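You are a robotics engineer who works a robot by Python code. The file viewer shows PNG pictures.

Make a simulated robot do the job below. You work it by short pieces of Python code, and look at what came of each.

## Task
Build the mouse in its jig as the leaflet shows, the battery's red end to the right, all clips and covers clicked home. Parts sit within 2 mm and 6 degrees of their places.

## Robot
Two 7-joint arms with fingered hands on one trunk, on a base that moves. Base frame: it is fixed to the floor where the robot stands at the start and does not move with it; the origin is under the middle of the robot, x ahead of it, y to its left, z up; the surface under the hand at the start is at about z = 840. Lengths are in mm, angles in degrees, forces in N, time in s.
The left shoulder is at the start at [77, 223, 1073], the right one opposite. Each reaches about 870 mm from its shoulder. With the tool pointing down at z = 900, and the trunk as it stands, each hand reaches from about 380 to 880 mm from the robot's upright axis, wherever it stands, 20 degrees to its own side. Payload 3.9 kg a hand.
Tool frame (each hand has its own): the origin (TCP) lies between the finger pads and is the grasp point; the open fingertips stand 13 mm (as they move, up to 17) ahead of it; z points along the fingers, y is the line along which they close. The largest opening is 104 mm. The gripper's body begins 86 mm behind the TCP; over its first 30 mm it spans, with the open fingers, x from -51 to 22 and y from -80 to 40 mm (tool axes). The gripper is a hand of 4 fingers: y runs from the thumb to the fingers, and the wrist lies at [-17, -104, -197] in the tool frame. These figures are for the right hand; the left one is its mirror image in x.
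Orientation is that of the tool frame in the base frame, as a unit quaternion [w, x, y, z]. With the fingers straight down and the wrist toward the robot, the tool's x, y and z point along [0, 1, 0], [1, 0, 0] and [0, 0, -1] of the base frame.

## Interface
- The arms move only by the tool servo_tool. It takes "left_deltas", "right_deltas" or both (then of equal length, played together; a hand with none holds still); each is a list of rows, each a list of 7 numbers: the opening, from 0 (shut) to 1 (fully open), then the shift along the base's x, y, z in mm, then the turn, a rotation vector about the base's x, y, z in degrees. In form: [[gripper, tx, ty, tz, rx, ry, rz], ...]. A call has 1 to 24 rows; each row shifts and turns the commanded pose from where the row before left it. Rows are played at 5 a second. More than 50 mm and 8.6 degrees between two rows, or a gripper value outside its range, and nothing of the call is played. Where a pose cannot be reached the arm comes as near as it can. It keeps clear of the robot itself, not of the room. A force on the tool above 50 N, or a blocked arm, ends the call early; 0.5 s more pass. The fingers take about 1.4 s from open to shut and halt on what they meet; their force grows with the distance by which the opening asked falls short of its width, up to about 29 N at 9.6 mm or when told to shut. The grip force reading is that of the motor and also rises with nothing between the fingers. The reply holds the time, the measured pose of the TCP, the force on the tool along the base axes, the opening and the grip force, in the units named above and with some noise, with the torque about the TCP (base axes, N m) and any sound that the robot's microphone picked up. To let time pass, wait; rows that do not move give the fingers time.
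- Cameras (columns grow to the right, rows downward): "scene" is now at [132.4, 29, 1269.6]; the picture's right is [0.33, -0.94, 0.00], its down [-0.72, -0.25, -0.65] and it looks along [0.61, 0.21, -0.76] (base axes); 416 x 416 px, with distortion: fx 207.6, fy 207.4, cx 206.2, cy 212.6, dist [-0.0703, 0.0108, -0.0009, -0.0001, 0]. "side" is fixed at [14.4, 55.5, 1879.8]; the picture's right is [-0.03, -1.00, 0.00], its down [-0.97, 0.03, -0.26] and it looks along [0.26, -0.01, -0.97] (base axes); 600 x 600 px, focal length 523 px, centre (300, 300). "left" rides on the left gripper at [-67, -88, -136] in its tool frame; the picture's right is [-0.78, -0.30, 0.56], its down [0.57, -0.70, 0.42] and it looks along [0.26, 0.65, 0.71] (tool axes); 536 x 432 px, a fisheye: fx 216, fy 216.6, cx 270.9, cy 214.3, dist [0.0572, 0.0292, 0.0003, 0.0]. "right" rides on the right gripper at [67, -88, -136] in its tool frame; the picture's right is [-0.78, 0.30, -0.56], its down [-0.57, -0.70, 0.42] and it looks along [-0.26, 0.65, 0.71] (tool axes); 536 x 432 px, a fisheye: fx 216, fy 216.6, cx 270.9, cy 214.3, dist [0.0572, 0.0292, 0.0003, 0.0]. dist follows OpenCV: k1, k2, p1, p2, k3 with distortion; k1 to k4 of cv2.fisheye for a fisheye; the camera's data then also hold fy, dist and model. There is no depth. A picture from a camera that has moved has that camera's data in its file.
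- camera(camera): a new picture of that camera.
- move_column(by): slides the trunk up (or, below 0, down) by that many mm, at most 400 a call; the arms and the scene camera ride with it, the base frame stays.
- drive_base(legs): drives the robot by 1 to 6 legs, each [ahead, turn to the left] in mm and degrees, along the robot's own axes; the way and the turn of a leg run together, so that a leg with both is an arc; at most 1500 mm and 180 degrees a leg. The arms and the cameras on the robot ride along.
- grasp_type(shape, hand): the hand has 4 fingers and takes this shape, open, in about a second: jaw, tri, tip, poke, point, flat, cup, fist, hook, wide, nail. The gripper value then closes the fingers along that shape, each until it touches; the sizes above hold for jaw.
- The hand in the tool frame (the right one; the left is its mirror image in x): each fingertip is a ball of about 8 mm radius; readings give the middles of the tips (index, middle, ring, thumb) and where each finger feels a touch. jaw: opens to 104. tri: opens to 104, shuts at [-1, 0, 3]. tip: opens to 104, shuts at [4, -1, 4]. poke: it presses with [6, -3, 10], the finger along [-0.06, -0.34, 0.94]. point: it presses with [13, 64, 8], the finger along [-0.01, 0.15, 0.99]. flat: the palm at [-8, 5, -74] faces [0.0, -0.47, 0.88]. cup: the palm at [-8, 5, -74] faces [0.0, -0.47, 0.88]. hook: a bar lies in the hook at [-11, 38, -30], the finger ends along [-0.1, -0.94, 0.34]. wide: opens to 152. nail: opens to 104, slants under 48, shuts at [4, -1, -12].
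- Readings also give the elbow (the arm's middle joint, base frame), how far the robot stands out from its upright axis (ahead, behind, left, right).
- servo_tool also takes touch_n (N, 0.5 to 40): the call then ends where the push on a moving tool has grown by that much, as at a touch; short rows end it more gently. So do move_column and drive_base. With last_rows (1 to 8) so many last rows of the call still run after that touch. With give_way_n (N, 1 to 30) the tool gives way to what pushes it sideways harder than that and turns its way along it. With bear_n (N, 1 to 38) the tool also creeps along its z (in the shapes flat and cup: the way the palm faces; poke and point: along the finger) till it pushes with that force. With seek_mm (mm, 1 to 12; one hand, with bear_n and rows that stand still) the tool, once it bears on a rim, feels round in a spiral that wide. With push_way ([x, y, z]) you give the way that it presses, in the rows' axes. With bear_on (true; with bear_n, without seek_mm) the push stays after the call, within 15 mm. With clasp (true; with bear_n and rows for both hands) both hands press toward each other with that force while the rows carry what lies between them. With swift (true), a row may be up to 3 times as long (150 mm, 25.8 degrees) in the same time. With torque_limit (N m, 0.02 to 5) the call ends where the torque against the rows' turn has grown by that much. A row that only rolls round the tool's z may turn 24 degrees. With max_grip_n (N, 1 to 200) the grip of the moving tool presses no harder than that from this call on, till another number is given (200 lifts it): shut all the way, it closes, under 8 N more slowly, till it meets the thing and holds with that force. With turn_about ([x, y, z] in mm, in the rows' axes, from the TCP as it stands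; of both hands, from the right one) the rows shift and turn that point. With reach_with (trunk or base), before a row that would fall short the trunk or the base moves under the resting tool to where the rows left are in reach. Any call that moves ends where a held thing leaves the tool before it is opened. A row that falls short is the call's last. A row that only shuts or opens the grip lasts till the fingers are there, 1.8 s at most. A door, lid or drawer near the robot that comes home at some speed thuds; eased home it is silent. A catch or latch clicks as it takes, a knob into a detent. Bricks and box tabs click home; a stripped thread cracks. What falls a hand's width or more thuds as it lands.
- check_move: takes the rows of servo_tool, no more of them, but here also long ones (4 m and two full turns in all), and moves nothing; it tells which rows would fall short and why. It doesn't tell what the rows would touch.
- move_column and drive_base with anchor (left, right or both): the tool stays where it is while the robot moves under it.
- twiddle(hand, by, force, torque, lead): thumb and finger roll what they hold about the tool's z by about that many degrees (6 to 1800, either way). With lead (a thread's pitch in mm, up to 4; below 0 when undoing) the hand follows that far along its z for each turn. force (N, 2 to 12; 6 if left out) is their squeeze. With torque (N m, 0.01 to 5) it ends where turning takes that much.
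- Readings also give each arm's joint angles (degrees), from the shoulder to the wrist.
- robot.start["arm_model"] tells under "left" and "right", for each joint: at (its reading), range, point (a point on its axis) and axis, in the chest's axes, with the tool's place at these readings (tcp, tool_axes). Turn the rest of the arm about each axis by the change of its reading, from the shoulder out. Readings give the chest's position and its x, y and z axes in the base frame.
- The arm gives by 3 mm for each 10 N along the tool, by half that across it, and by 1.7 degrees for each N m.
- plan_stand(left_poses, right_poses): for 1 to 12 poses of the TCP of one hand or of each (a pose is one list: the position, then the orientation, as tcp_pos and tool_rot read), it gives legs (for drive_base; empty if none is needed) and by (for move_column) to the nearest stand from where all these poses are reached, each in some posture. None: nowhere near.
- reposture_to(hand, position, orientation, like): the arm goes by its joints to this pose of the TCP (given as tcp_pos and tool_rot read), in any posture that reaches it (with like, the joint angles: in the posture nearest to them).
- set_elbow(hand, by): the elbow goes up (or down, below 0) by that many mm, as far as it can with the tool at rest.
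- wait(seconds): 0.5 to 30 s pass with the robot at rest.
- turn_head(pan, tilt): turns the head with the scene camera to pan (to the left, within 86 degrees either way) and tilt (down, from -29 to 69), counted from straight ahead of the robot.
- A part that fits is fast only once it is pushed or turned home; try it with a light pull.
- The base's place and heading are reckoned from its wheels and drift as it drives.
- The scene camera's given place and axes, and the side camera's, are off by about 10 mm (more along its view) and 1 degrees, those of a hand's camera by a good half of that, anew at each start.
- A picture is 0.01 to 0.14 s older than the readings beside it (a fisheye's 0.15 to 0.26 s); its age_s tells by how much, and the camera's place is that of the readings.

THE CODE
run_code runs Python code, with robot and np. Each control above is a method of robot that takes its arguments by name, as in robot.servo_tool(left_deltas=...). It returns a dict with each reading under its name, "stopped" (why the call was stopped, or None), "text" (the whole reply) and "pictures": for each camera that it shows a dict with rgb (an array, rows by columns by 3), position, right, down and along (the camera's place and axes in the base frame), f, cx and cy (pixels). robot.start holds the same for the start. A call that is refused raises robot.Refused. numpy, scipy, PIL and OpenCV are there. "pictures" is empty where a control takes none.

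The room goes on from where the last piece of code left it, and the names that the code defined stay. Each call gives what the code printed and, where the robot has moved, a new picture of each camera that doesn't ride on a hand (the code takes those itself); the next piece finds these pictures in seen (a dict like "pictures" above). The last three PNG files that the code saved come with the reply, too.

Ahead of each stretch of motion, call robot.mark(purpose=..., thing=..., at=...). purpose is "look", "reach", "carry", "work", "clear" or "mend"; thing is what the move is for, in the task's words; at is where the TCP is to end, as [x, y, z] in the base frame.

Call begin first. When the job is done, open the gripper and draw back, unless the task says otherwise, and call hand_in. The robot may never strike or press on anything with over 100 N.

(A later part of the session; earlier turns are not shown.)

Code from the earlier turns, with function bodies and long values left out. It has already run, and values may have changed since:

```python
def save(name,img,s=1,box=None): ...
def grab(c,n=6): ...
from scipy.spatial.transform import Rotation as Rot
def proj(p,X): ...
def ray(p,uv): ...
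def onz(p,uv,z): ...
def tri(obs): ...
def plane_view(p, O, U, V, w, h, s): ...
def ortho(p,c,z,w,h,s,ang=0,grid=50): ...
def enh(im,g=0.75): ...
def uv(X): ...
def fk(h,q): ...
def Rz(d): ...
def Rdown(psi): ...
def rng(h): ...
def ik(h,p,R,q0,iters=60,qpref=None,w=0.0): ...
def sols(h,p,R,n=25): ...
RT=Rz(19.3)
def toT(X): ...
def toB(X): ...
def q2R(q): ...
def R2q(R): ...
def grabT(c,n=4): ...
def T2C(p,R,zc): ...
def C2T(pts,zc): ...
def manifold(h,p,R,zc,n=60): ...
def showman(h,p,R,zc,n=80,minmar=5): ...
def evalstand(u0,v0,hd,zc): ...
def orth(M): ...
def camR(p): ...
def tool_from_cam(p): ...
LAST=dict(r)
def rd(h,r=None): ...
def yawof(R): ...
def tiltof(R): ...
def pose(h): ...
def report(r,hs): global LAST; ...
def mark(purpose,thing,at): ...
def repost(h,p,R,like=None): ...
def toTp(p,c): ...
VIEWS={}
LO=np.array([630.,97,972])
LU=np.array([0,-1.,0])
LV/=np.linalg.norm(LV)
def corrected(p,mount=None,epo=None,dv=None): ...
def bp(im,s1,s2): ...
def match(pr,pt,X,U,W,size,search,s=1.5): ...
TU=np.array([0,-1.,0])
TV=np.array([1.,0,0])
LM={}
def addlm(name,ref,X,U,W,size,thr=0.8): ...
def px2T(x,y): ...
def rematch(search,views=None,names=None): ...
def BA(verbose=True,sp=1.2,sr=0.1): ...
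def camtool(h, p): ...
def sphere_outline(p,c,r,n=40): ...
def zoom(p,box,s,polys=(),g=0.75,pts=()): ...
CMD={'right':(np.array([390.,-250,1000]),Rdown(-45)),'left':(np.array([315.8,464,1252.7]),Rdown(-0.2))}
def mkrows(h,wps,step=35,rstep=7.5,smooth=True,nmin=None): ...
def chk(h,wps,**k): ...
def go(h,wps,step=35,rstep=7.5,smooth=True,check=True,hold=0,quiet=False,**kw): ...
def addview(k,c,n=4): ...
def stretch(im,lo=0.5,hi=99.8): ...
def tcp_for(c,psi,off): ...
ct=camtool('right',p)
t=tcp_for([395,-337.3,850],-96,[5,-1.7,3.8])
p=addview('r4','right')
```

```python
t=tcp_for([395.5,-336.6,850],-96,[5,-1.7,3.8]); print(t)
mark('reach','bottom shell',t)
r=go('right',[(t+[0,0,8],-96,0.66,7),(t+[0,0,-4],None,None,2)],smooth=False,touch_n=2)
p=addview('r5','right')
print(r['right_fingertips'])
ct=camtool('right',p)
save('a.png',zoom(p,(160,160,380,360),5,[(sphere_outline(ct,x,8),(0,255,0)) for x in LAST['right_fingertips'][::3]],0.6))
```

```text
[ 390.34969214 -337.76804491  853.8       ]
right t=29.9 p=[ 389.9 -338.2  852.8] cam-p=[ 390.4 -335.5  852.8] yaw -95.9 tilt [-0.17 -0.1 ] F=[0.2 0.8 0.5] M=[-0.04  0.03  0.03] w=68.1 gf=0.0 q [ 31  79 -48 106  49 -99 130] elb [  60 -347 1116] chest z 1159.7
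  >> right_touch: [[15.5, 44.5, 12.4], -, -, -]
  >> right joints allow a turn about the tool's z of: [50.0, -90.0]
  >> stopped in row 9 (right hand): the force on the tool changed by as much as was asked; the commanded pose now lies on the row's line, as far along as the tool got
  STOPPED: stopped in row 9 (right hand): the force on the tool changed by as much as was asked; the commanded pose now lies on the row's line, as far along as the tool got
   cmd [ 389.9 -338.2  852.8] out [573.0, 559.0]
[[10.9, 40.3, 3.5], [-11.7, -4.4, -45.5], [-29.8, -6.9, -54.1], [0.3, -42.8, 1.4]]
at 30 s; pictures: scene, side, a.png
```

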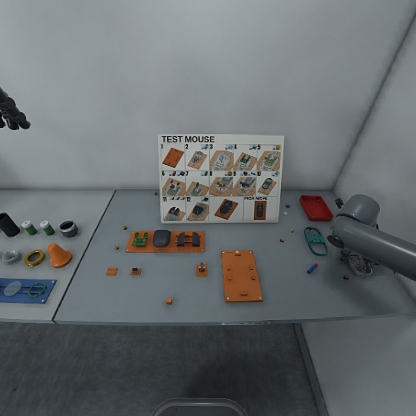

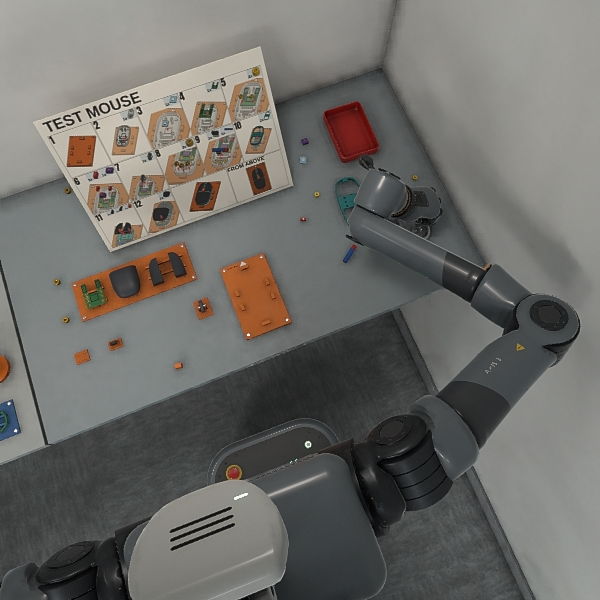

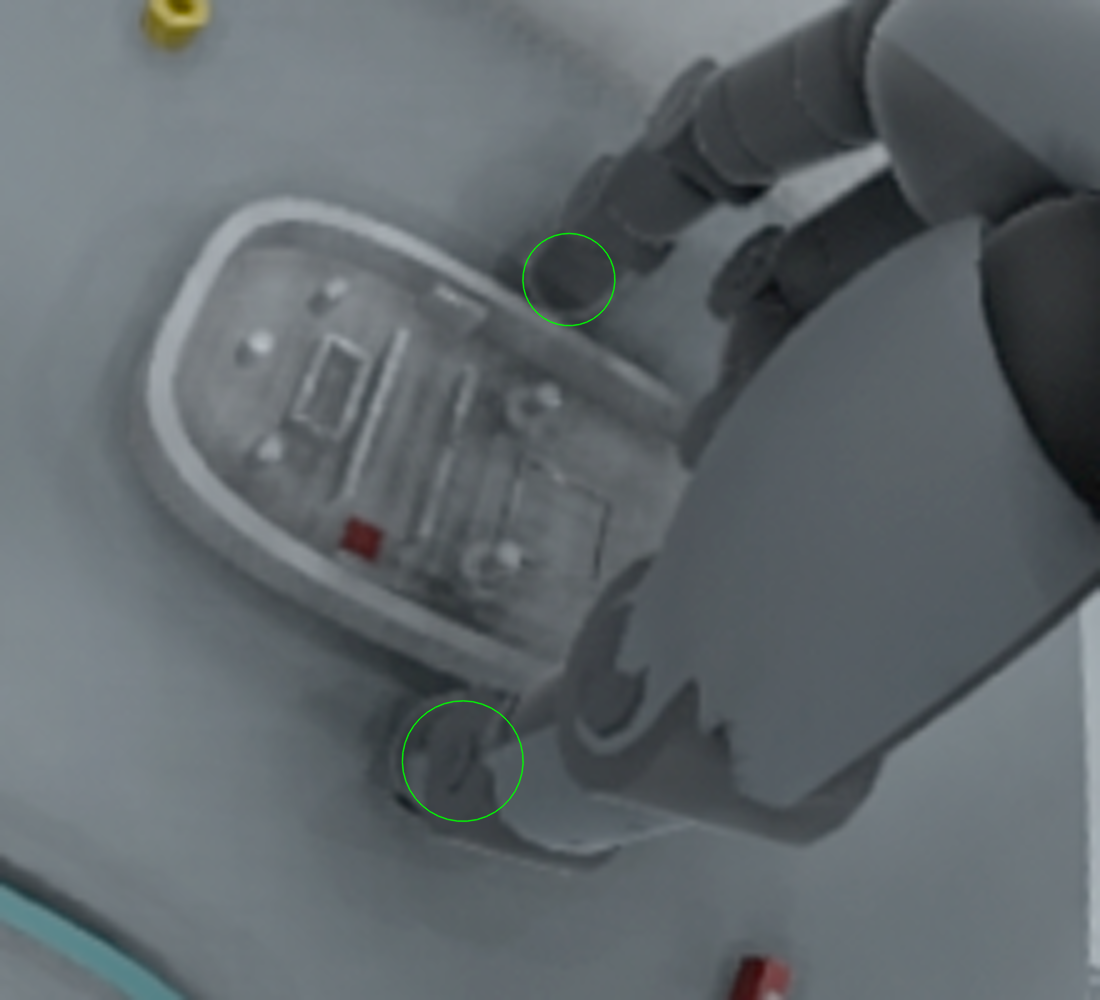

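```python
c=CMD['right'][0]
r=go('right',[(c+[0,0,1.5],-96,0.62),(c+[0,0,1.5],None,0.5),(c+[0,0,1.5],None,0.4)],smooth=False,hold=2,max_grip_n=10)
print(r['right_fingertips'])
p=addview('r6','right')
mark('carry','bottom shell',c+[0,0,40])
r=go('right',[(c+[0,0,10],None,None,5),(c+[0,0,40],None,None,15)],smooth=False)
print(r['right_fingertips'])
p2=addview('r7','right')
save('a.png',np.hstack([zoom(p,(160,160,380,360),3,g=.6),zoom(p2,(160,160,380,360),3,g=.6)]))
```

```text
right t=31.7 p=[ 391.2 -337.9  853.6] cam-p=[ 391.3 -335.2  855.5] yaw -96.0 tilt [0.41 0.05] F=[0.4 0.2 0.2] M=[-0.02 -0.03  0.02] w=53.0 gf=9.8 q [ 30  79 -47 106  49 -99 130] elb [  58 -345 1116] chest z 1159.7
  >> left_mean force: [-0.12, 0.16, -0.1]
  >> right_mean force: [-0.05, -0.09, 0.17]
  >> right_touch: [[9.1, 27.9, 3.3], -, -, [-0.2, -29.9, 2.7]]
  >> right joints allow a turn about the tool's z of: [50.0, -90.0]
   cmd [ 389.9 -338.2  854.3] out [573.0, 560.0]
[[9.4, 31.5, 3.9], [-10.7, -4.0, -55.6], [-30.5, -5.7, -63.3], [-0.9, -36.9, 3.0]]
right t=33.0 p=[ 389.3 -339.3  892.5] cam-p=[ 391.2 -336.4  892.3] yaw -96.0 tilt [ 0.37 -0.06] F=[ 0.5 -0.8  0. ] M=[-0.02 -0.    0.  ] w=53.1 gf=9.6 q [  32   82  -44  109   52 -102  129] elb [  53 -350 1132] chest z 1159.7
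  >> right_touch: [[9.0, 26.8, 4.1], -, -, [1.1, -29.5, 2.1]]
  >> right joints allow a turn about the tool's z of: [50.0, -90.0]
   cmd [ 389.9 -338.2  892.8] out [573.0, 563.0]
[[9.4, 31.5, 3.9], [-11.9, -2.9, -57.0], [-29.9, -4.3, -64.3], [0.0, -36.5, 3.0]]
at 33 s; pictures: scene, side, a.png
```

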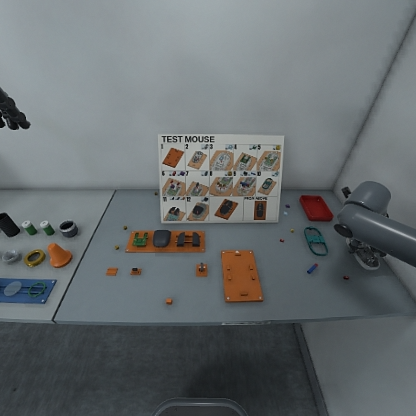

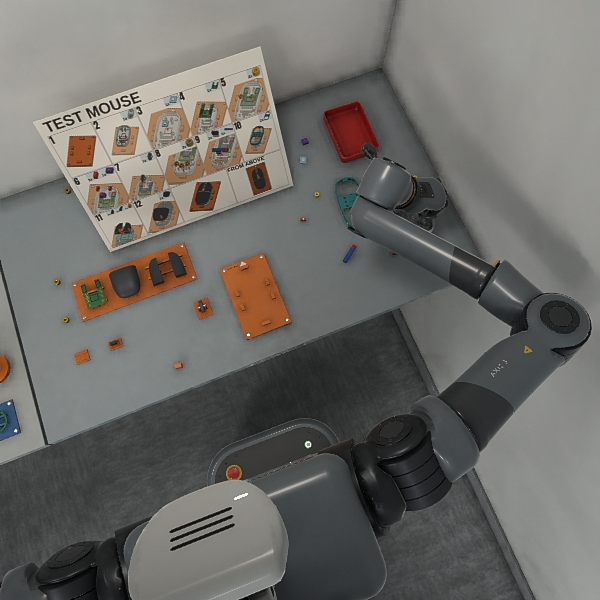

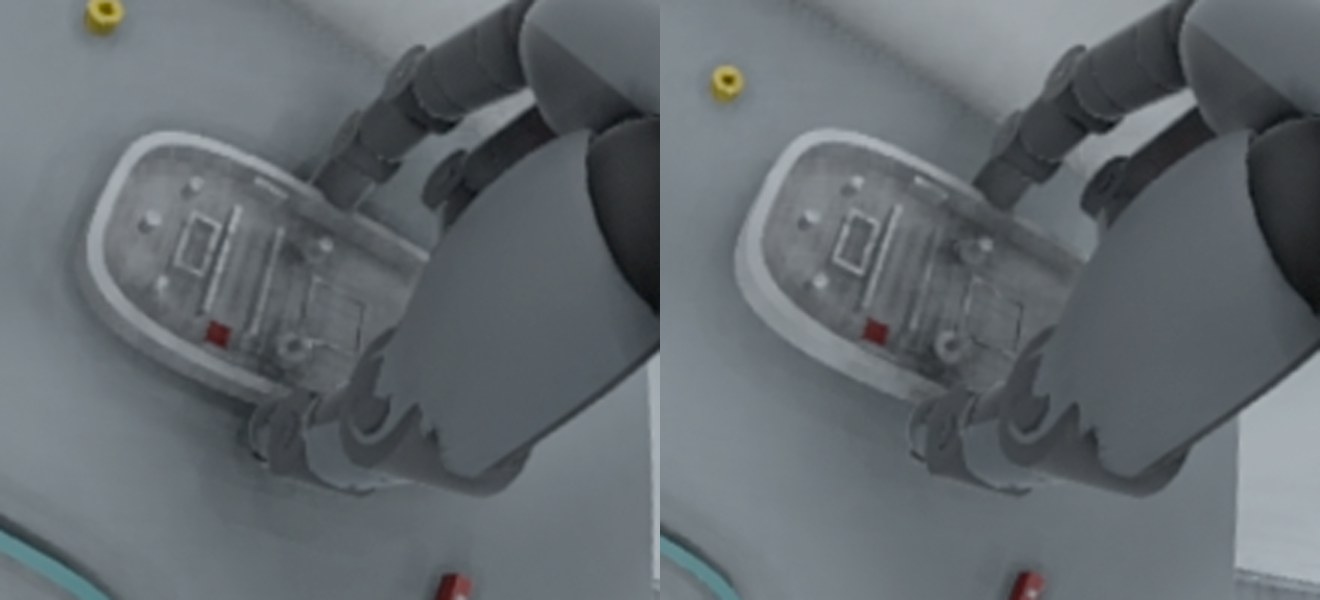

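```python
t=tcp_for([344,36.8,846.5],84.7,[4.7,-1.5,13.9]); print(t)
mark('carry','bottom shell',t)
wps=[([400,-270,925],-60),([395,-130,935],5),([360,5,915],65),(t+[0,0,25],84.7)]
if chk('right',wps,rstep=8.3):
    r=go('right',wps,rstep=8.3)
    p=addview('r8','right')
    save('a.png',enh(p['rgb']),2)
```

```text
[348.81846196  37.85944529 860.4       ]
10 rows: every row is in reach
right t=39.0 p=[349.6  38.  883.2] cam-p=[349.2  38.9 886.4] yaw 84.3 tilt [-0.1  -0.07] F=[ 0.   0.3 -1.5] M=[-0.03 -0.02 -0.01] w=53.1 gf=9.7 q [ 43  70 -50 125  94 -56 -30] elb [ 109 -319 1110] chest z 1161.5
  >> right_touch: [[8.4, 27.2, 4.0], -, -, [1.3, -31.1, 3.1]]
  >> right joints allow a turn about the tool's z of: [120.0, -170.0]
   cmd [348.8  37.9 885.4] out [574.0, 536.0]
at 39 s; pictures: scene, side, a.png
```

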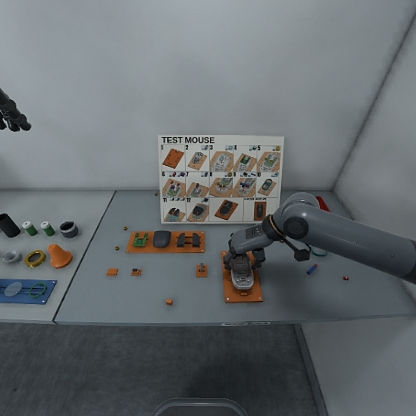

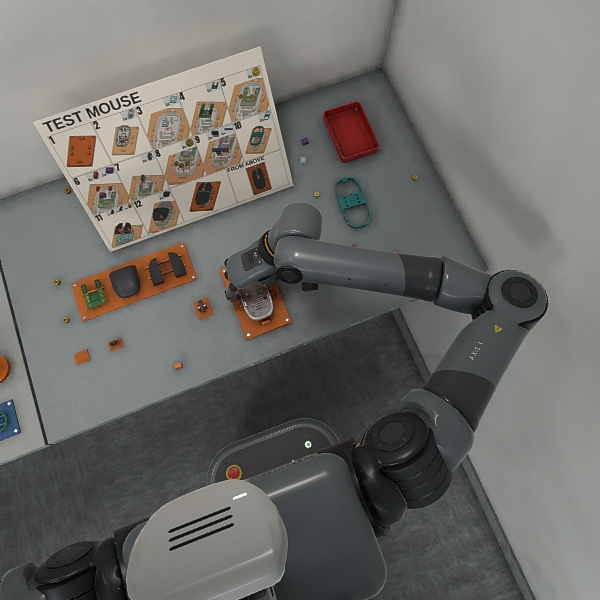

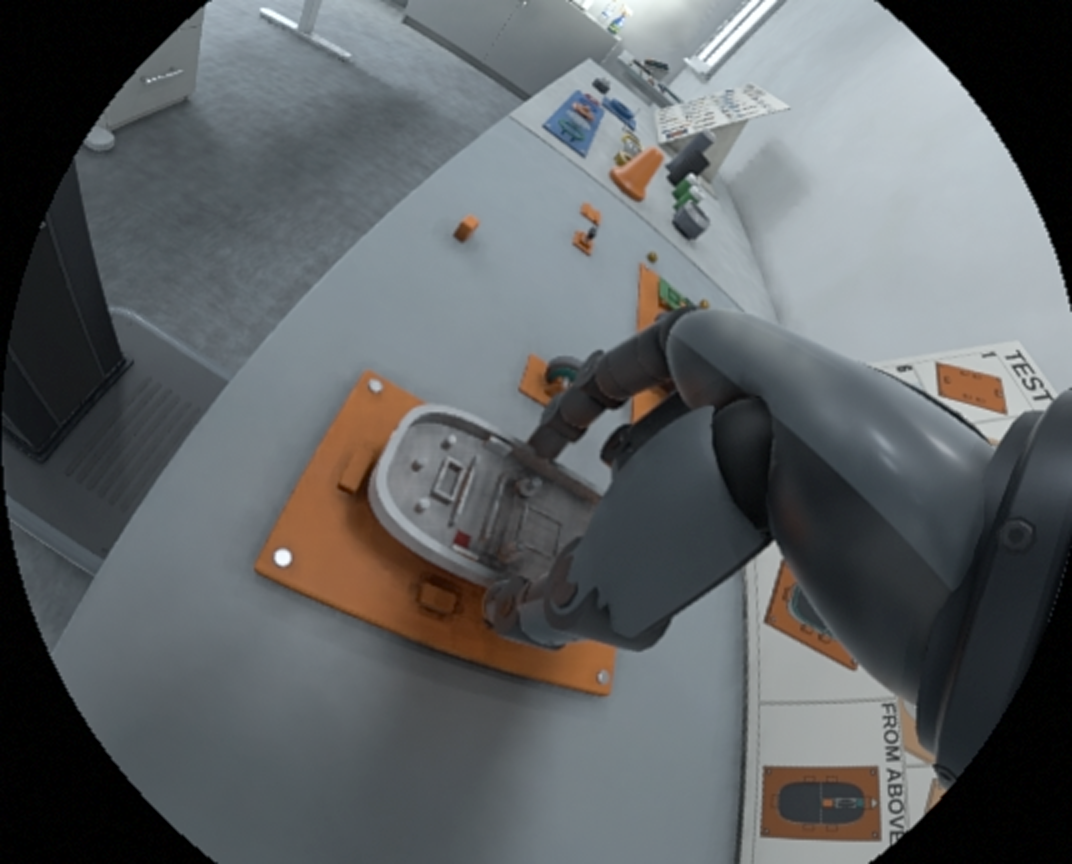

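```python
LM.pop('shell')
addlm('frplate2','r4',onz(corrected(VIEWS['r4']),(190/2,715/2),849.5),TU,TV,40,0.7)
LM['swB']['thr']=0.6
rematch(6,views=['r3','r4','r5','r6','r7','r8']); rematch(6,names=['frplate2','swB']); BA(False); rematch(4); BA()
ims=[stretch(ortho(corrected(VIEWS[k]),(396,-337),852,80,135,6,grid=10)) for k in ['r3','r4','r5']]
save('a.png',np.hstack(ims))
p=corrected(VIEWS['r8'])
save('b.png',np.hstack([stretch(ortho(p,(344,37),846.5,120,180,5,grid=10)),stretch(ortho(corrected(VIEWS['0right']),(344,37),846.5,120,180,5,grid=10))]))
```

```text
0scene 76 rms 0.06 [-0.05 -0.44  0.21 -0.01 -0.02  0.01]
0side 74 rms 0.09 [-0.13  0.17  0.2  -0.   -0.01  0.  ]
0left 54 rms 0.08 [-0.6  -0.15  0.21 -0.02  0.04 -0.02]
0right 52 rms 0.07 [ 0.85  0.42 -0.33 -0.01 -0.02  0.  ]
1scene 63 rms 0.07 [ 0.11  0.03 -0.15 -0.01  0.02 -0.  ]
2scene 51 rms 0.08 [-0.04  0.23 -0.11  0.    0.01 -0.  ]
1left 68 rms 0.07 [-0.36  0.23 -0.32  0.02  0.01  0.01]
2left 67 rms 0.07 [-0.05 -0.41  0.61  0.   -0.04 -0.01]
1right 72 rms 0.11 [ 0.27 -0.27  0.1   0.02 -0.03 -0.01]
2right 62 rms 0.08 [ 0.03  0.12 -0.01 -0.07 -0.01 -0.01]
r1 9 rms 0.13 [-0.32 -0.98  0.14 -0.01  0.02 -0.02]
r2 2 rms 0.15 [0.41 1.4  0.06 0.04 0.   0.04]
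r3 2 rms 0.12 [-0.24 -0.41 -0.48 -0.    0.01  0.04]
r4 3 rms 0.11 [ 0.01  0.7   1.41  0.01  0.02 -0.02]
r5 2 rms 0.16 [ 0.66 -0.22 -0.3  -0.02 -0.04 -0.03]
r6 2 rms 0.08 [ 0.17 -0.58 -1.06 -0.   -0.01  0.01]
r7 3 rms 0.06 [-0.9   0.2  -0.09  0.    0.02  0.02]
r8 10 rms 0.11 [ 0.2   0.04 -0.16 -0.    0.07 -0.03]
scene [ 8.1   1.77  1.39 -0.13  0.52 -0.73] sd [1.49 2.44 2.02 0.17 0.15 0.16]
side [ -4.85   5.34 -10.8    0.62  -0.09   0.02] sd [2.79 3.15 3.17 0.18 0.16 0.22]
left [  4.47   1.62 -12.14   0.55   0.5    0.46] sd [2.01 1.91 2.13 0.16 0.14 0.16]
right [ 0.89  2.87 10.05  0.44  0.51  0.53] sd [1.55 1.31 1.89 0.12 0.11 0.16]
{0: array([1.75307842, 0.0682539 , 0.1733723 ]), 1: array([ 0.61146284, -0.29774515,  0.1704761 ]), 2: array([0., 0., 0.])}
jFL [419.4  80.5 847.9] 7
jFR [419.9  -5.3 847.9] 7
jNL [269.6  79.4 848. ] 7
jNR [270.6  -7.5 848.5] 10
jT [417.3  38.5 849.4] 9
rFR [504.6 146.5 843.5] 7
rNR [430.8 145.5 843.2] 7
rFL [496.1 373.9 852.5] 2
rNL [428.7 379.5 843.4] 5
lens [ 609.  -169.   845.5] 8
chip [ 654.1 -190.   845.1] 6
clipA [ 517.  -166.4  847.8] 5
swA [ 473.1 -116.8  845.1] 5
frplate [ 475.2 -233.7  850.1] 6
clipB [ 477.1 -385.3  843.6] 9
batt [ 370.5 -192.9  847.6] 7
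swB [ 326.9 -272.6  840.7] 8
frplate2 [ 472.  -232.9  850.4] 6
at 39 s; pictures: a.png, b.png
```

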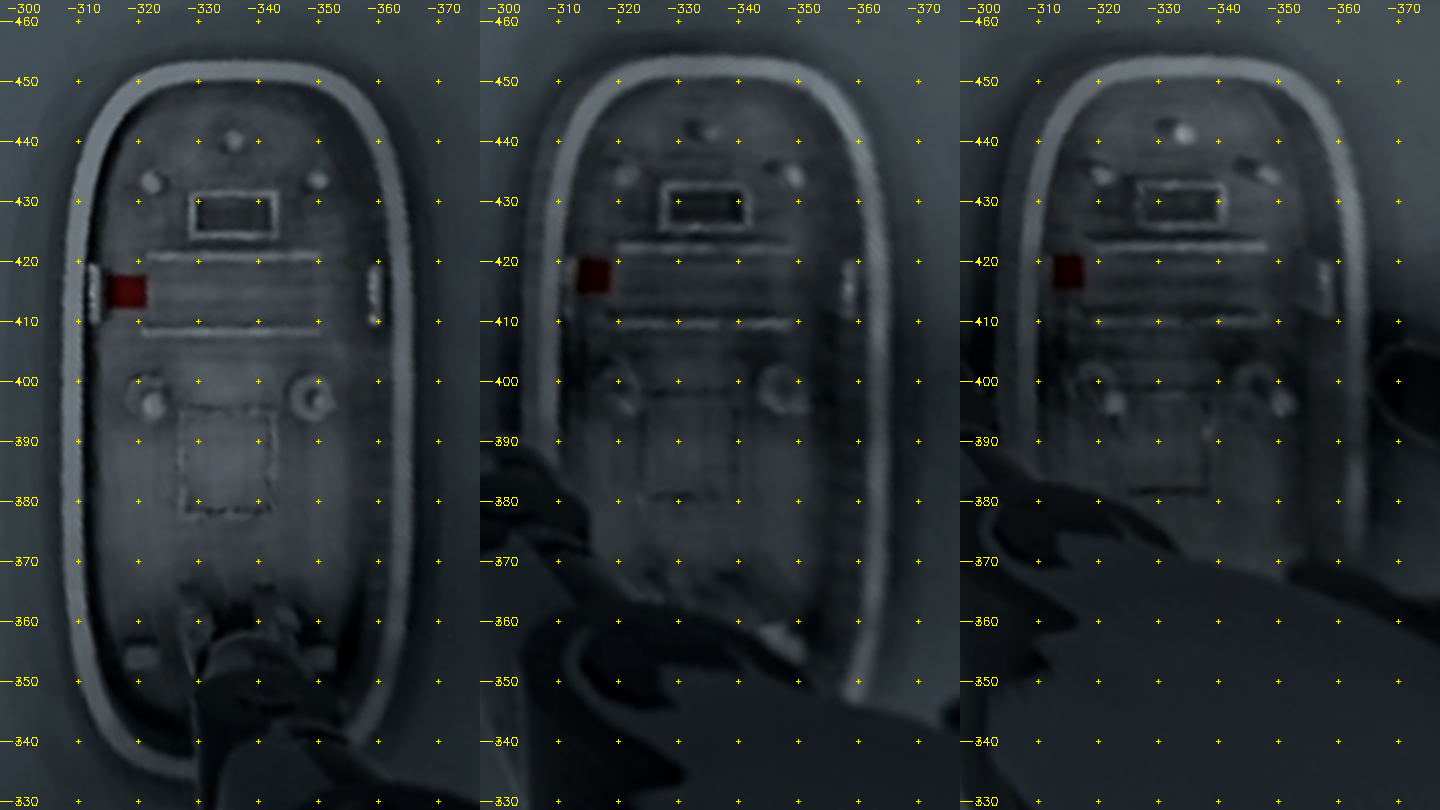

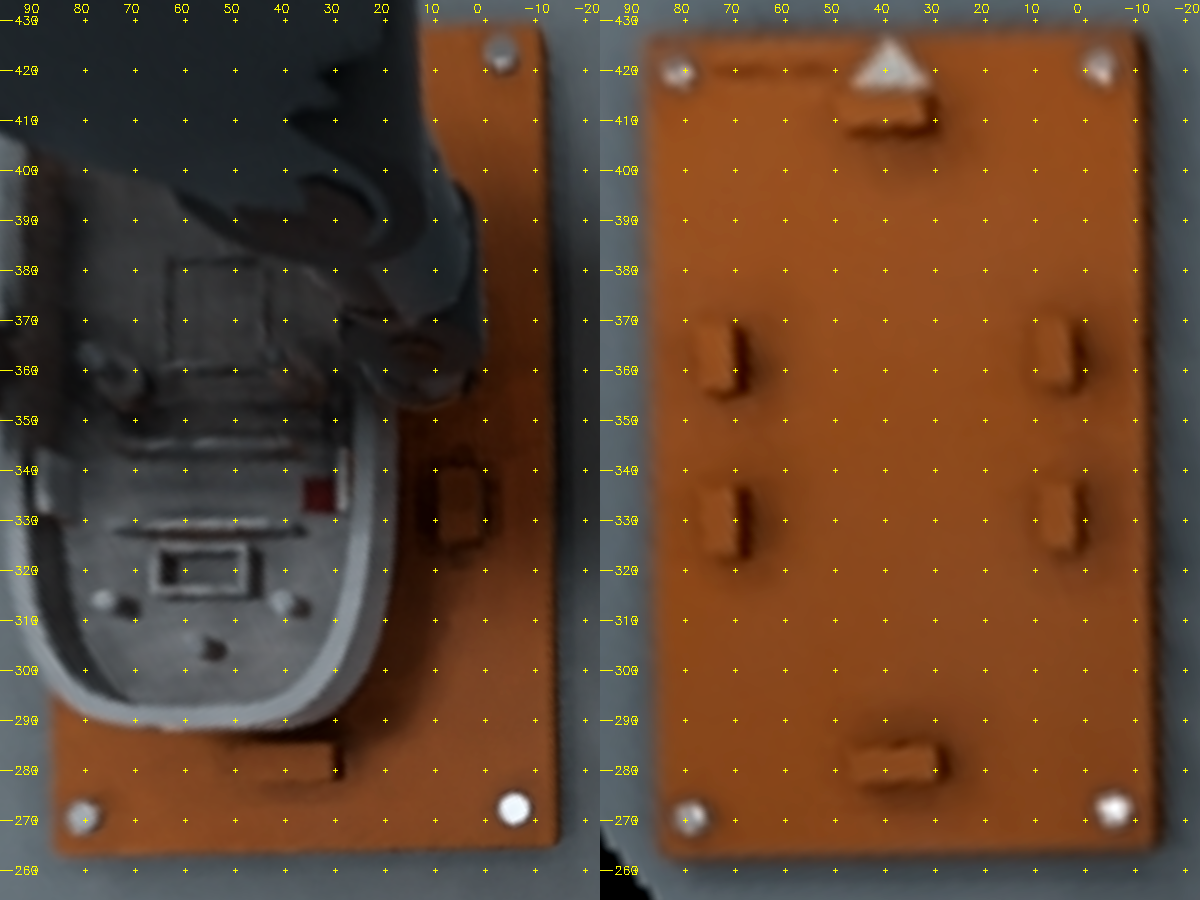

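```python
def screw(p,X,rad=5.2,s=8):
    X=np.array(X,float)
    for it in range(3):
        im=plane_view(p,X,TU,TV,16,16,s).astype(float); n=im.shape[0]; g=(np.arange(n)+.5)/s-8; xx,yy=np.meshgrid(g,g); rr=np.hypot(xx,yy)
        lin=(im/255)**2.2; d=(lin[...,0]-lin[...,2]); ring=(rr>4.4)&(rr<5.4)
        q=(im[...,0]-im[...,2])/(im[...,0]+im[...,2]+1)
        if np.percentile(q[ring],8)<0.25 or np.median(q[rr<2])>0.45*np.median(q[ring]) and it==2: 
            if it==2: return None
        d=im[...,0]-im[...,2]; A=np.c_[np.ones(ring.sum()),xx[ring],yy[ring]]; c=np.linalg.lstsq(A,d[ring],rcond=None)[0]
        bg=np.maximum(c[0]+(c[1]*xx+c[2]*yy)*(it>0),10)
        a=np.clip(1-d/bg,0,1); a=np.clip((a-.25)/.5,0,1)*(rr<rad)
        if a.sum()<s*s*6: return None
        X=X+TU*(a*xx).sum()/a.sum()-TV*(a*yy).sum()/a.sum()
    return X
SCR={'sFL':(420.5,81.5,847.3),'sFR':(421.5,-3.5,847.3),'sNL':(270.6,79.7,847.3),'sNR':(272.2,-5.6,847.3),'tFR':(505.5,147.5,844),'tNR':(431.5,146.5,844),'tFL':(503,381,844),'tNL':(429,380,844)}
for n in ['jFL','jFR','jNL','jNR','rFR','rNR','rFL','rNL']: LM.pop(n,None)
for n,X in SCR.items(): LM[n]=dict(ref=None,X=np.array(X,float),X0=np.array(X,float),obs={},sig=0.25,screw=True)
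_rematch=rematch
def rematch(search,views=None,names=None):
    _rematch(search,views,[n for n in (names or LM) if not LM[n].get('screw')])
    for n in (names or LM):
        l=LM[n]
        if not l.get('screw'): continue
        for k in (views or VIEWS):
            p=corrected(VIEWS[k]); l['obs'].pop(k,None); dd=l['X']-p['position']
            if dd@p['along']<0.35*np.linalg.norm(dd) or np.linalg.norm(dd)/p['f']>2.3 or -dd[2]<0.35*np.linalg.norm(dd): continue
            X=screw(p,l['X'])
            if X is not None and np.linalg.norm(X-l['X'])<4: l['obs'][k]=proj(p,X)
rematch(4,names=list(SCR)); BA(False); rematch(4,names=list(SCR)); BA()
for n in SCR: print(n,{k:np.round(o-proj(corrected(VIEWS[k]),LM[n]['X']),2).tolist() for k,o in LM[n]['obs'].items()})
# shell in the hand: patches from r6 (on the table) to r8
def incam(k): 
    return camtool(VIEWS[k]['cam'],VIEWS[k])
def toolpose(k):
    c=corrected(VIEWS[k]); t=incam(k); R=camR(c)@camR(t).T; return c['position']-R@t['position'],R
for k in ['r1','r2','r3','r4','r5','r6','r7','r8']:
    t,R=toolpose(k); v=VIEWS[k]
    print(k,np.round(t,1),'%.2f'%yawof(R),tiltof(R),*( [] if v.get('rd') is None else ['rd-fit',np.round(v['rd'][0]-t,1),'cmd-fit',np.round(v['cmd'][0]-t,1)]))
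a=zoom(VIEWS['r6'],(160,180,320,330),5,g=.6); b=zoom(VIEWS['r8'],(160,180,320,330),5,g=.6)
save('a.png',np.hstack([a,b]))
```

```text
0scene 71 rms 0.06 [-0.03 -0.41  0.3  -0.01 -0.01 -0.  ]
0side 76 rms 0.08 [-0.12  0.16  0.2  -0.   -0.    0.  ]
0left 57 rms 0.08 [-0.61 -0.16  0.09 -0.02  0.04 -0.02]
0right 54 rms 0.07 [ 0.84  0.42 -0.21 -0.02 -0.02  0.01]
1scene 57 rms 0.06 [ 0.08 -0.05 -0.2  -0.01  0.01  0.01]
2scene 46 rms 0.08 [-0.01  0.27 -0.14  0.01  0.01 -0.  ]
1left 64 rms 0.06 [-0.37  0.22 -0.26  0.02  0.01  0.01]
2left 64 rms 0.07 [-0.02 -0.41  0.68  0.01 -0.04 -0.01]
1right 66 rms 0.12 [ 0.32 -0.19  0.17  0.02 -0.03 -0.02]
2right 54 rms 0.08 [ 0.1   0.01  0.   -0.05 -0.01  0.01]
r1 9 rms 0.12 [-0.31 -0.95  0.19 -0.01  0.01 -0.02]
r2 2 rms 0.15 [0.42 1.39 0.07 0.04 0.   0.04]
r3 2 rms 0.12 [-0.24 -0.4  -0.46 -0.    0.01  0.04]
r4 3 rms 0.11 [-0.    0.71  1.42  0.01  0.02 -0.02]
r5 2 rms 0.16 [ 0.64 -0.2  -0.28 -0.02 -0.04 -0.04]
r6 2 rms 0.07 [ 0.15 -0.56 -1.05 -0.   -0.01  0.01]
r7 3 rms 0.07 [-0.9   0.2  -0.08  0.    0.02  0.02]
r8 11 rms 0.11 [ 0.11  0.01 -0.48 -0.01  0.05 -0.04]
scene [ 8.07  1.94  1.44 -0.12  0.53 -0.76] sd [1.57 2.51 2.02 0.17 0.15 0.16]
side [ -4.86   5.05 -10.57   0.6   -0.07  -0.02] sd [2.69 3.09 3.16 0.18 0.16 0.21]
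left [  4.52   1.33 -12.16   0.5    0.53   0.43] sd [1.99 1.9  2.13 0.16 0.13 0.15]
right [ 0.76  2.62 10.08  0.4   0.53  0.5 ] sd [1.55 1.29 1.89 0.12 0.11 0.16]
{0: array([1.92749027, 0.42078374, 0.15628426]), 1: array([ 0.66989249, -0.25308307,  0.16923075]), 2: array([0., 0., 0.])}
jT [417.1  38.4 849.6] 9
lens [ 609.  -169.   845.5] 8
chip [ 654.1 -189.9  845.1] 6
clipA [ 517.  -166.3  847.8] 5
swA [ 473.1 -116.7  845.2] 5
frplate [ 475.2 -233.6  850.3] 6
clipB [ 477.2 -385.4  843.6] 9
batt [ 370.5 -192.9  847.8] 7
swB [ 327.  -272.7  840.8] 8
frplate2 [ 472.1 -232.9  850.2] 6
sFL [418.4  79.8 849.6] 3
sFR [419.9  -3.9 849.8] 3
sNL [270.6  77.2 850.3] 6
sNR [272.1  -6.6 849.7] 6
tFR [507.3 146.8 841.6] 2
tNR [430.3 145.1 845.4] 3
sFL {'0side': [0.03, 0.07], '0left': [-0.0, 0.01], '0right': [0.02, -0.06]}
sFR {'0side': [-0.05, 0.08], '0left': [-0.02, -0.15], '0right': [-0.05, 0.04]}
sNL {'0scene': [0.13, 0.08], '0side': [-0.1, -0.04], '0left': [-0.08, -0.0], '0right': [0.1, 0.15], '1right': [0.02, 0.19], 'r8': [0.17, -0.09]}
sNR {'0scene': [-0.05, 0.02], '0side': [-0.05, -0.1], '0left': [0.09, 0.02], '0right': [-0.07, 0.1], '1right': [-0.06, 0.07], 'r8': [0.06, 0.07]}
tFR {'0side': [0.03, -0.01], '0left': [-0.02, 0.02]}
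tNR {'0side': [0.04, -0.03], '0left': [-0.05, -0.04], '0right': [-0.06, 0.04]}
tFL {}
tNL {'0side': [-0.34, 1.09]}
r1 [ 389.6 -247.4 1000.9] -44.87 [0.02 0.07]
r2 [ 360.5 -360.2  905.6] -89.86 [-0.13 -0.03] rd-fit [-0.7 -2.3 -0.4] cmd-fit [-0.5 -1.8 -0.6]
r3 [ 352.3 -378.7  871. ] -95.83 [-0.03  0.02] rd-fit [ 0.4 -0.8 -0.8] cmd-fit [ 0.4 -0.8 -0.8]
r4 [ 390.  -336.7  883.3] -96.03 [-0.16  0.05] rd-fit [-0.  -1.1 -1.9] cmd-fit [-0.1 -1.8 -1.5]
r5 [ 391.1 -335.7  852.5] -95.90 [-0.13 -0.12] rd-fit [-1.2 -2.5  0.3] cmd-fit [-1.2 -2.5  0.3]
r6 [ 391.5 -335.7  854.4] -96.02 [0.42 0.04] rd-fit [-0.3 -2.2 -0.8] cmd-fit [-1.5 -2.4 -0.1]
r7 [ 390.2 -336.2  892.2] -95.96 [ 0.36 -0.06] rd-fit [-0.9 -3.1  0.3] cmd-fit [-0.3 -2.   0.6]
r8 [349.3  38.8 885.8] 84.26 [-0.16 -0.08] rd-fit [ 0.3 -0.9 -2.6] cmd-fit [-0.5 -1.  -0.4]
at 39 s; pictures: a.png
```

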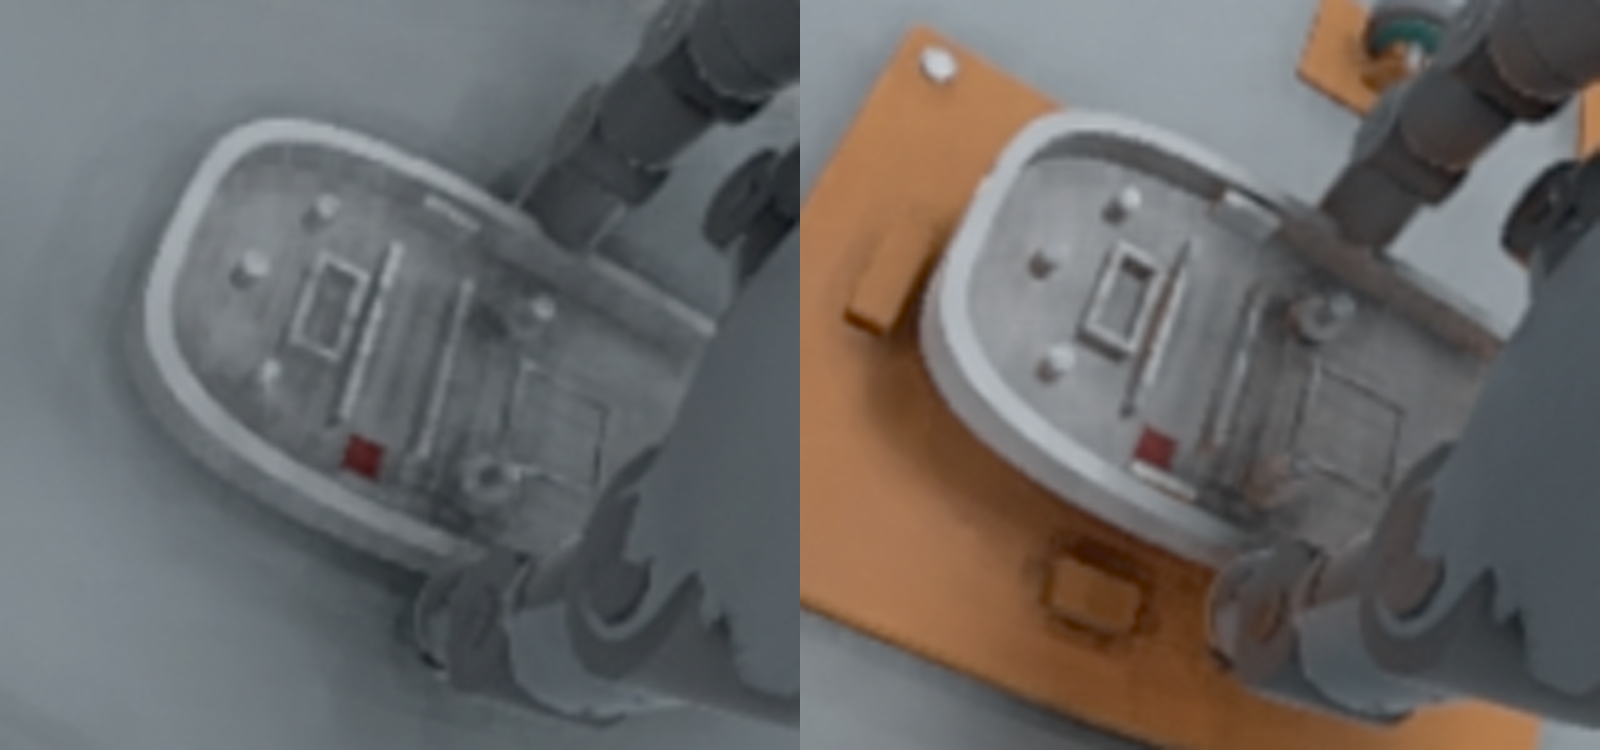

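```python
def Rx(d): return Rot.from_euler('x',d,degrees=True).as_matrix()
def Ry(d): return Rot.from_euler('y',d,degrees=True).as_matrix()
def camat(h,t,R):
    ct=camtool(h,VIEWS['2'+h]); q=dict(ct); q['position']=np.asarray(t)+R@ct['position']; q['right'],q['down'],q['along']=(R@camR(ct)).T
    return q
for nm,t,R in [('L1',(515,355,905),Rdown(35)),('obs',(365,195,915),Ry(-20)@Rdown(0)),('obs2',(350,175,905),Ry(-15)@Rdown(-15)),('pcb',(470,347,860),Rdown(-85)),('pcb0',(470,347,860),Rdown(5)),('jig',(360,37,865),Rdown(-85)),('jig0',(360,37,865),Rdown(5))]:
    c=camat('left',t,R); print(nm,'cam',np.round(c['position']),'jig px',np.round(proj(c,[[346,37,855],[290,37,855],[400,37,855],[625,265,965],[585,265,890],[625,20,965]])).tolist(),'dist',np.round(np.linalg.norm(c['position']-[346,37,855])))
    showman('left',t,R,1161,70)
```

```text
L1 cam [ 476.  239. 1047.] jig px [[674.0, 517.0], [651.0, 596.0], [684.0, 433.0], [345.0, 77.0], [374.0, 180.0], [697.0, 17.0]] dist 307.0
   mar  8 [ 118   51 -139  109   66  -50  124] elb [ 204  475 1325] minv 308 maxv 475
   mar 31 [  99   61 -116  109   58  -65  116] elb [ 200  532 1261] minv 308 maxv 532
   mar 26 [ 55  56 -62 106  38 -89  96] elb [ 177  562 1097] minv 308 maxv 561
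   mar 16 [ 37  36 -36 101  15 -99  75] elb [154 505 987] minv 308 maxv 504
   mar 17 [ 30   3 -11  94 -19 -98  47] elb [129 366 924] minv 308 maxv 373
   mar 15 [ 115   51 -132   88  -97   50  -82] elb [ 210  472 1318] minv 308 maxv 471
   mar 46 [  94   61 -101   90 -114   67  -87] elb [ 204  533 1246] minv 308 maxv 532
   mar 34 [  70   61  -68   91 -129   81  -96] elb [ 193  559 1163] minv 308 maxv 559
obs cam [ 224.  122. 1014.] jig px [[448.0, 204.0], [500.0, 242.0], [411.0, 180.0], [209.0, 169.0], [234.0, 204.0], [311.0, 83.0]] dist 218.0
   mar  6 [ 69  57 -97 138   5 -88 110] elb [ 195  552 1135] minv 211 maxv 552
   mar  9 [ 37  47 -69 135  -7 -91  85] elb [ 133  547 1003] minv 211 maxv 546
   mar 14 [  9  20 -49 130 -26 -85  52] elb [ 20 448 888] minv 211 maxv 448
   mar 16 [ -9  -7 -42 126 -40 -73  27] elb [-69 317 877] minv 211 maxv 361
   mar  8 [ 156   -2 -139  125 -132   42   -3] elb [  92  184 1389] minv 158 maxv 312
   mar 15 [ 113   47 -113  129 -143   74  -55] elb [ 222  449 1312] minv 211 maxv 449
obs2 cam [ 204.  130. 1012.] jig px [[390.0, 175.0], [439.0, 194.0], [355.0, 164.0], [168.0, 194.0], [199.0, 224.0], [251.0, 98.0]] dist 232.0
   mar  5 [ 118   47 -138  139   13  -61  135] elb [ 213  456 1325] minv 209 maxv 456
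   mar  5 [  74   60 -100  139   10  -75  101] elb [ 197  555 1161] minv 209 maxv 554
   mar  7 [ 47  54 -76 137   4 -81  81] elb [ 155  562 1052] minv 209 maxv 562
   mar 11 [ 16  30 -53 133 -10 -85  49] elb [ 58 491 915] minv 209 maxv 490
   mar 14 [  2   9 -45 130 -21 -82  26] elb [-16 396 873] minv 209 maxv 395
   mar  8 [ 162  -10 -139  128 -152   36   12] elb [  58  150 1374] minv 137 maxv 301
   mar 13 [  88   58  -90  131 -147   71  -88] elb [ 213  528 1221] minv 209 maxv 528
pcb cam [ 389.  438. 1002.] jig px [[282.0, 71.0], [307.0, 53.0], [258.0, 89.0], [92.0, 222.0], [161.0, 231.0], [135.0, 127.0]] dist 429.0
   mar  7 [  97   61 -116   85  157  -45  -81] elb [ 200  536 1252] minv 419 maxv 535
   mar 36 [ 74  67 -83  90 128 -53 -64] elb [ 174  579 1182] minv 419 maxv 578
   mar 52 [ 56  64 -59  91 112 -62 -58] elb [ 159  587 1124] minv 419 maxv 587
   mar 40 [ 41  54 -36  91  96 -75 -54] elb [ 146  572 1053] minv 419 maxv 571
   mar 20 [ 32  31 -11  90  72 -95 -56] elb [139 501 970] minv 413 maxv 500
   mar  6 [  94  -17  114   71  -55 -101 -122] elb [ 230  232 1144] minv 232 maxv 452
   mar 20 [  93   63 -127   78   -9   47   76] elb [ 194  550 1231] minv 419 maxv 550
   mar 48 [ 75  66 -99  74 -34  53  90] elb [ 179  575 1177] minv 419 maxv 574
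   mar 52 [ 57  62 -67  70 -57  63 100] elb [ 165  580 1115] minv 419 maxv 580
   mar 36 [ 41  49 -33  68 -84  79 105] elb [ 152  556 1037] minv 419 maxv 555
   mar 13 [  33   22    8   69 -125  102   99] elb [149 464 958] minv 399 maxv 482
   mar  9 [102 -14 135  91 111  96  34] elb [ 231  230 1176] minv 230 maxv 452
pcb0 cam [ 379.  266. 1002.] jig px [[692.0, 165.0], [759.0, 231.0], [626.0, 115.0], [233.0, 47.0], [284.0, 112.0], [422.0, -68.0]] dist 274.0
   mar  6 [ 110   63 -141  117   33  -36  117] elb [ 182  536 1295] minv 354 maxv 535
   mar 26 [ 62  72 -83 118  36 -58  85] elb [ 140  606 1154] minv 354 maxv 606
   mar 27 [ 42  65 -59 117  33 -67  74] elb [ 120  605 1084] minv 354 maxv 604
   mar 29 [ 25  48 -37 115  24 -78  57] elb [ 94 566 990] minv 354 maxv 565
   mar 29 [ 17  23 -20 111   8 -86  35] elb [ 70 469 910] minv 354 maxv 468
   mar 22 [ 15  -1  -7 108  -9 -87  14] elb [ 61 357 890] minv 335 maxv 369
   mar  7 [ 118   54 -140  100 -113   28  -88] elb [ 198  487 1326] minv 354 maxv 486
   mar 37 [  95   69 -110  102 -119   43 -104] elb [ 176  564 1252] minv 354 maxv 564
   mar 39 [  71   72  -80  103 -125   54 -114] elb [ 155  595 1184] minv 354 maxv 595
   mar 31 [  45   66  -48  103 -133   65 -126] elb [ 131  603 1100] minv 354 maxv 602
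jig cam [ 279.  128. 1007.] jig px [[281.0, 251.0], [337.0, 218.0], [235.0, 276.0], [42.0, 525.0], [127.0, 518.0], [61.0, 303.0]] dist 189.0
   mar  5 [ 132    7 -142   86 -125  -28 -102] elb [ 193  246 1338] minv 109 maxv 331
   mar  8 [ 126   17 -130   91 -156  -18  -81] elb [ 217  296 1332] minv 109 maxv 348
   mar  9 [ 118   26 -120  101  155  -11  -41] elb [ 234  345 1314] minv 109 maxv 364
   mar 34 [ 107   34 -113  107  106  -14   -4] elb [ 249  399 1273] minv 109 maxv 398
   mar 36 [ 79  39 -86 108  81 -39   0] elb [ 248  462 1150] minv 109 maxv 462
   mar 38 [ 51  29 -58 106  65 -64  -9] elb [ 205  452 1017] minv 109 maxv 451
   mar 29 [ 32   7 -38 103  46 -86 -24] elb [135 370 929] minv 109 maxv 377
   mar 13 [ 118   27 -134  105   51   10   57] elb [ 237  355 1309] minv 109 maxv 365
   mar 18 [ 110   31 -129   98   10   12   92] elb [ 248  386 1280] minv 109 maxv 385
   mar 32 [  99   35 -115   90  -35   21  127] elb [ 256  418 1235] minv 109 maxv 418
   mar 23 [ 76  37 -84  86 -77  41 149] elb [ 248  455 1135] minv 109 maxv 455
   mar 22 [ 59  31 -61  85 -97  57 150] elb [ 224  453 1054] minv 109 maxv 453
   mar 30 [  40   14  -34   86 -121   78  142] elb [169 403 959] minv 109 maxv 403
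jig0 cam [ 269.  -44. 1007.] jig px [[272.0, 272.0], [290.0, 337.0], [259.0, 224.0], [110.0, 169.0], [138.0, 202.0], [195.0, 71.0]] dist 189.0
   mar 28 [ 118   18 -119  113   62  -59  136] elb [ 235  305 1298] minv 44 maxv 352
   mar 32 [  93   24 -102  112   49  -79  123] elb [ 265  370 1195] minv 44 maxv 375
   mar 20 [ 67  22 -83 109  31 -95 106] elb [ 242  395 1066] minv 44 maxv 394
   mar 12 [  45   11  -67  104    8 -103   85] elb [177 370 964] minv 44 maxv 379
   mar 14 [  23   -9  -52   97  -21 -100   59] elb [ 75 296 906] minv 44 maxv 356
   mar 39 [ 113   18 -108   92 -107   62  -68] elb [ 243  308 1280] minv 44 maxv 354
   mar 34 [  89   23  -86   94 -128   81  -79] elb [ 265  368 1178] minv 44 maxv 375
   mar 16 [  67   20  -66   97 -148   95  -94] elb [ 244  389 1071] minv 44 maxv 389
   mar  9 [  17  -14  -33  106  152   98 -146] elb [ 52 281 902] minv 44 maxv 350
at 39 s; pictures: none, as the robot has not moved
```

```python
mark('look','leaflet',[515,340,910])
wps=[([440,400,1050],12,0.7),([515,340,910],25,0.5)]
r=go('left',wps,step=42)
p=addview('l1','left',8)
rematch(5,views=['l1']); BA(False); p=corrected(VIEWS['l1']); print(VIEWS['l1']['dv'],sum('l1' in l['obs'] for l in LM.values()))
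Lp=np.array([l['X'] for n,l in LM.items() if n[0]=='L' and len(l['obs'])>4]); c0=Lp.mean(0); nrm=np.linalg.svd(Lp-c0)[2][2]; nrm*=np.sign(nrm[2])
LU=np.cross([0,0,1.],nrm); LU/=np.linalg.norm(LU); LU*=-np.sign(LU[1]); LV=np.cross(nrm,LU); LV*=np.sign(LV[2]); LO=LO-nrm*((LO-c0)@nrm); print(LO,LU,LV,np.std((Lp-c0)@nrm))
save('a.png',enh(p['rgb']),2)
save('b.png',stretch(plane_view(p,LO+LU*-90+LV*-55,LU,LV,250,185,6)))
```

```text
Traceback (most recent call last):
  File "code30", line 4, in <module>
    r=go('left',wps,step=42)
  File "code20", line 35, in go
    if 'fall short' in t: raise RuntimeError(t)
                          ^^^^^^^^^^^^^^^^^^^^^
RuntimeError: left hand would fall short: row 10, 11, 12 (row 10: joint 1, 2 at its end (1 is at the shoulder); short by 15.0 mm and 1.0 degrees; another posture of the arm reaches the last pose; with reach_with the robot looks for a place from which the rows are in reach)
left fingertips at the last pose, as now bent (base frame): [[424.0, 523.0, 907.0], [409.0, 540.0, 906.0], [392.0, 557.0, 910.0], [331.0, 448.0, 909.0]]
at 39 s; pictures: scene, side
```

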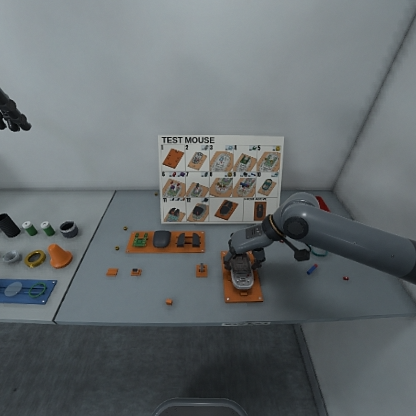

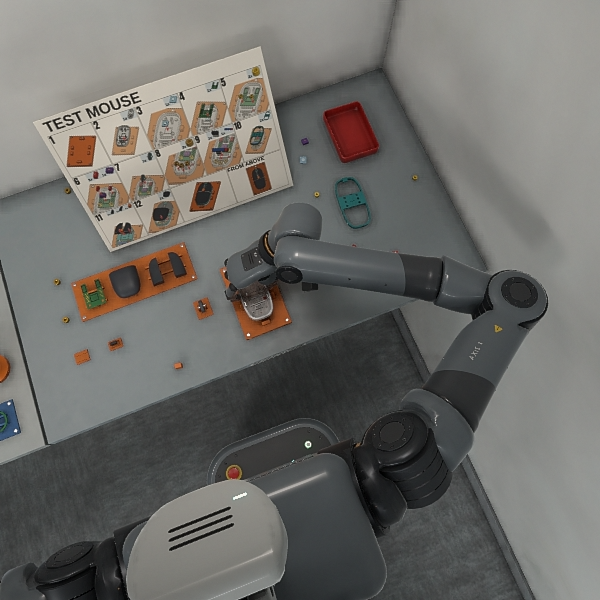

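```python
def repost(h,p,R,like=None):
    R=Rdown(R) if np.isscalar(R) else R
    kw={} if like is None else {'like':[float(x) for x in like]}
    r=robot.reposture_to(hand=h,position=[float(x) for x in toB(p)],orientation=[float(x) for x in R2q(RT@R)],**kw)
    CMD[h]=(np.array(p,float),R); report(r,[h]); return r
mark('look','leaflet',[505,345,925])
r=repost('left',[505,345,925],25,like=[36,42,-40,106,22,-92,72])
p=addview('l1','left',8)
rematch(5,views=['l1']); BA(False); p=corrected(VIEWS['l1']); print(VIEWS['l1']['dv'],sum('l1' in l['obs'] for l in LM.values()))
Lp=np.array([l['X'] for n,l in LM.items() if n[0]=='L' and len(l['obs'])>4]); c0=Lp.mean(0); nrm=np.linalg.svd(Lp-c0)[2][2]; nrm*=np.sign(nrm[2])
LU=np.cross([0,0,1.],nrm); LU/=np.linalg.norm(LU); LU*=-np.sign(LU[1]); LV=np.cross(nrm,LU); LV*=np.sign(LV[2]); LO=LO-nrm*((LO-c0)@nrm); print(LO,LU,LV,np.std((Lp-c0)@nrm))
save('a.png',enh(p['rgb']),2)
save('b.png',stretch(plane_view(p,LO+LU*-90+LV*-55,LU,LV,250,185,6)))
```

```text
left t=41.4 p=[505.  345.  925.1] cam-p=[505.2 344.5 925.2] yaw 24.9 tilt [-0.24  0.15] F=[-0.4 -0.2  0.1] M=[-0.03  0.01  0.  ] w=104.0 gf=0.1 q [ 38  41 -37 107  22 -96  70] elb [ 151  526 1001] chest z 1159.0
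  >> right_touch: [[9.3, 26.9, 3.4], -, -, [1.2, -29.9, 2.7]]
[ 0.67446932 -0.19326539  1.08788001  0.07097204 -0.01044877 -0.05257034] 17
[624.59846287  96.90231643 975.12703446] [ 0.01808145 -0.99983652  0.        ] [0.50087247 0.00905798 0.8654737 ] 0.21542039311112307
at 41 s; pictures: scene, side, a.png, b.png
```

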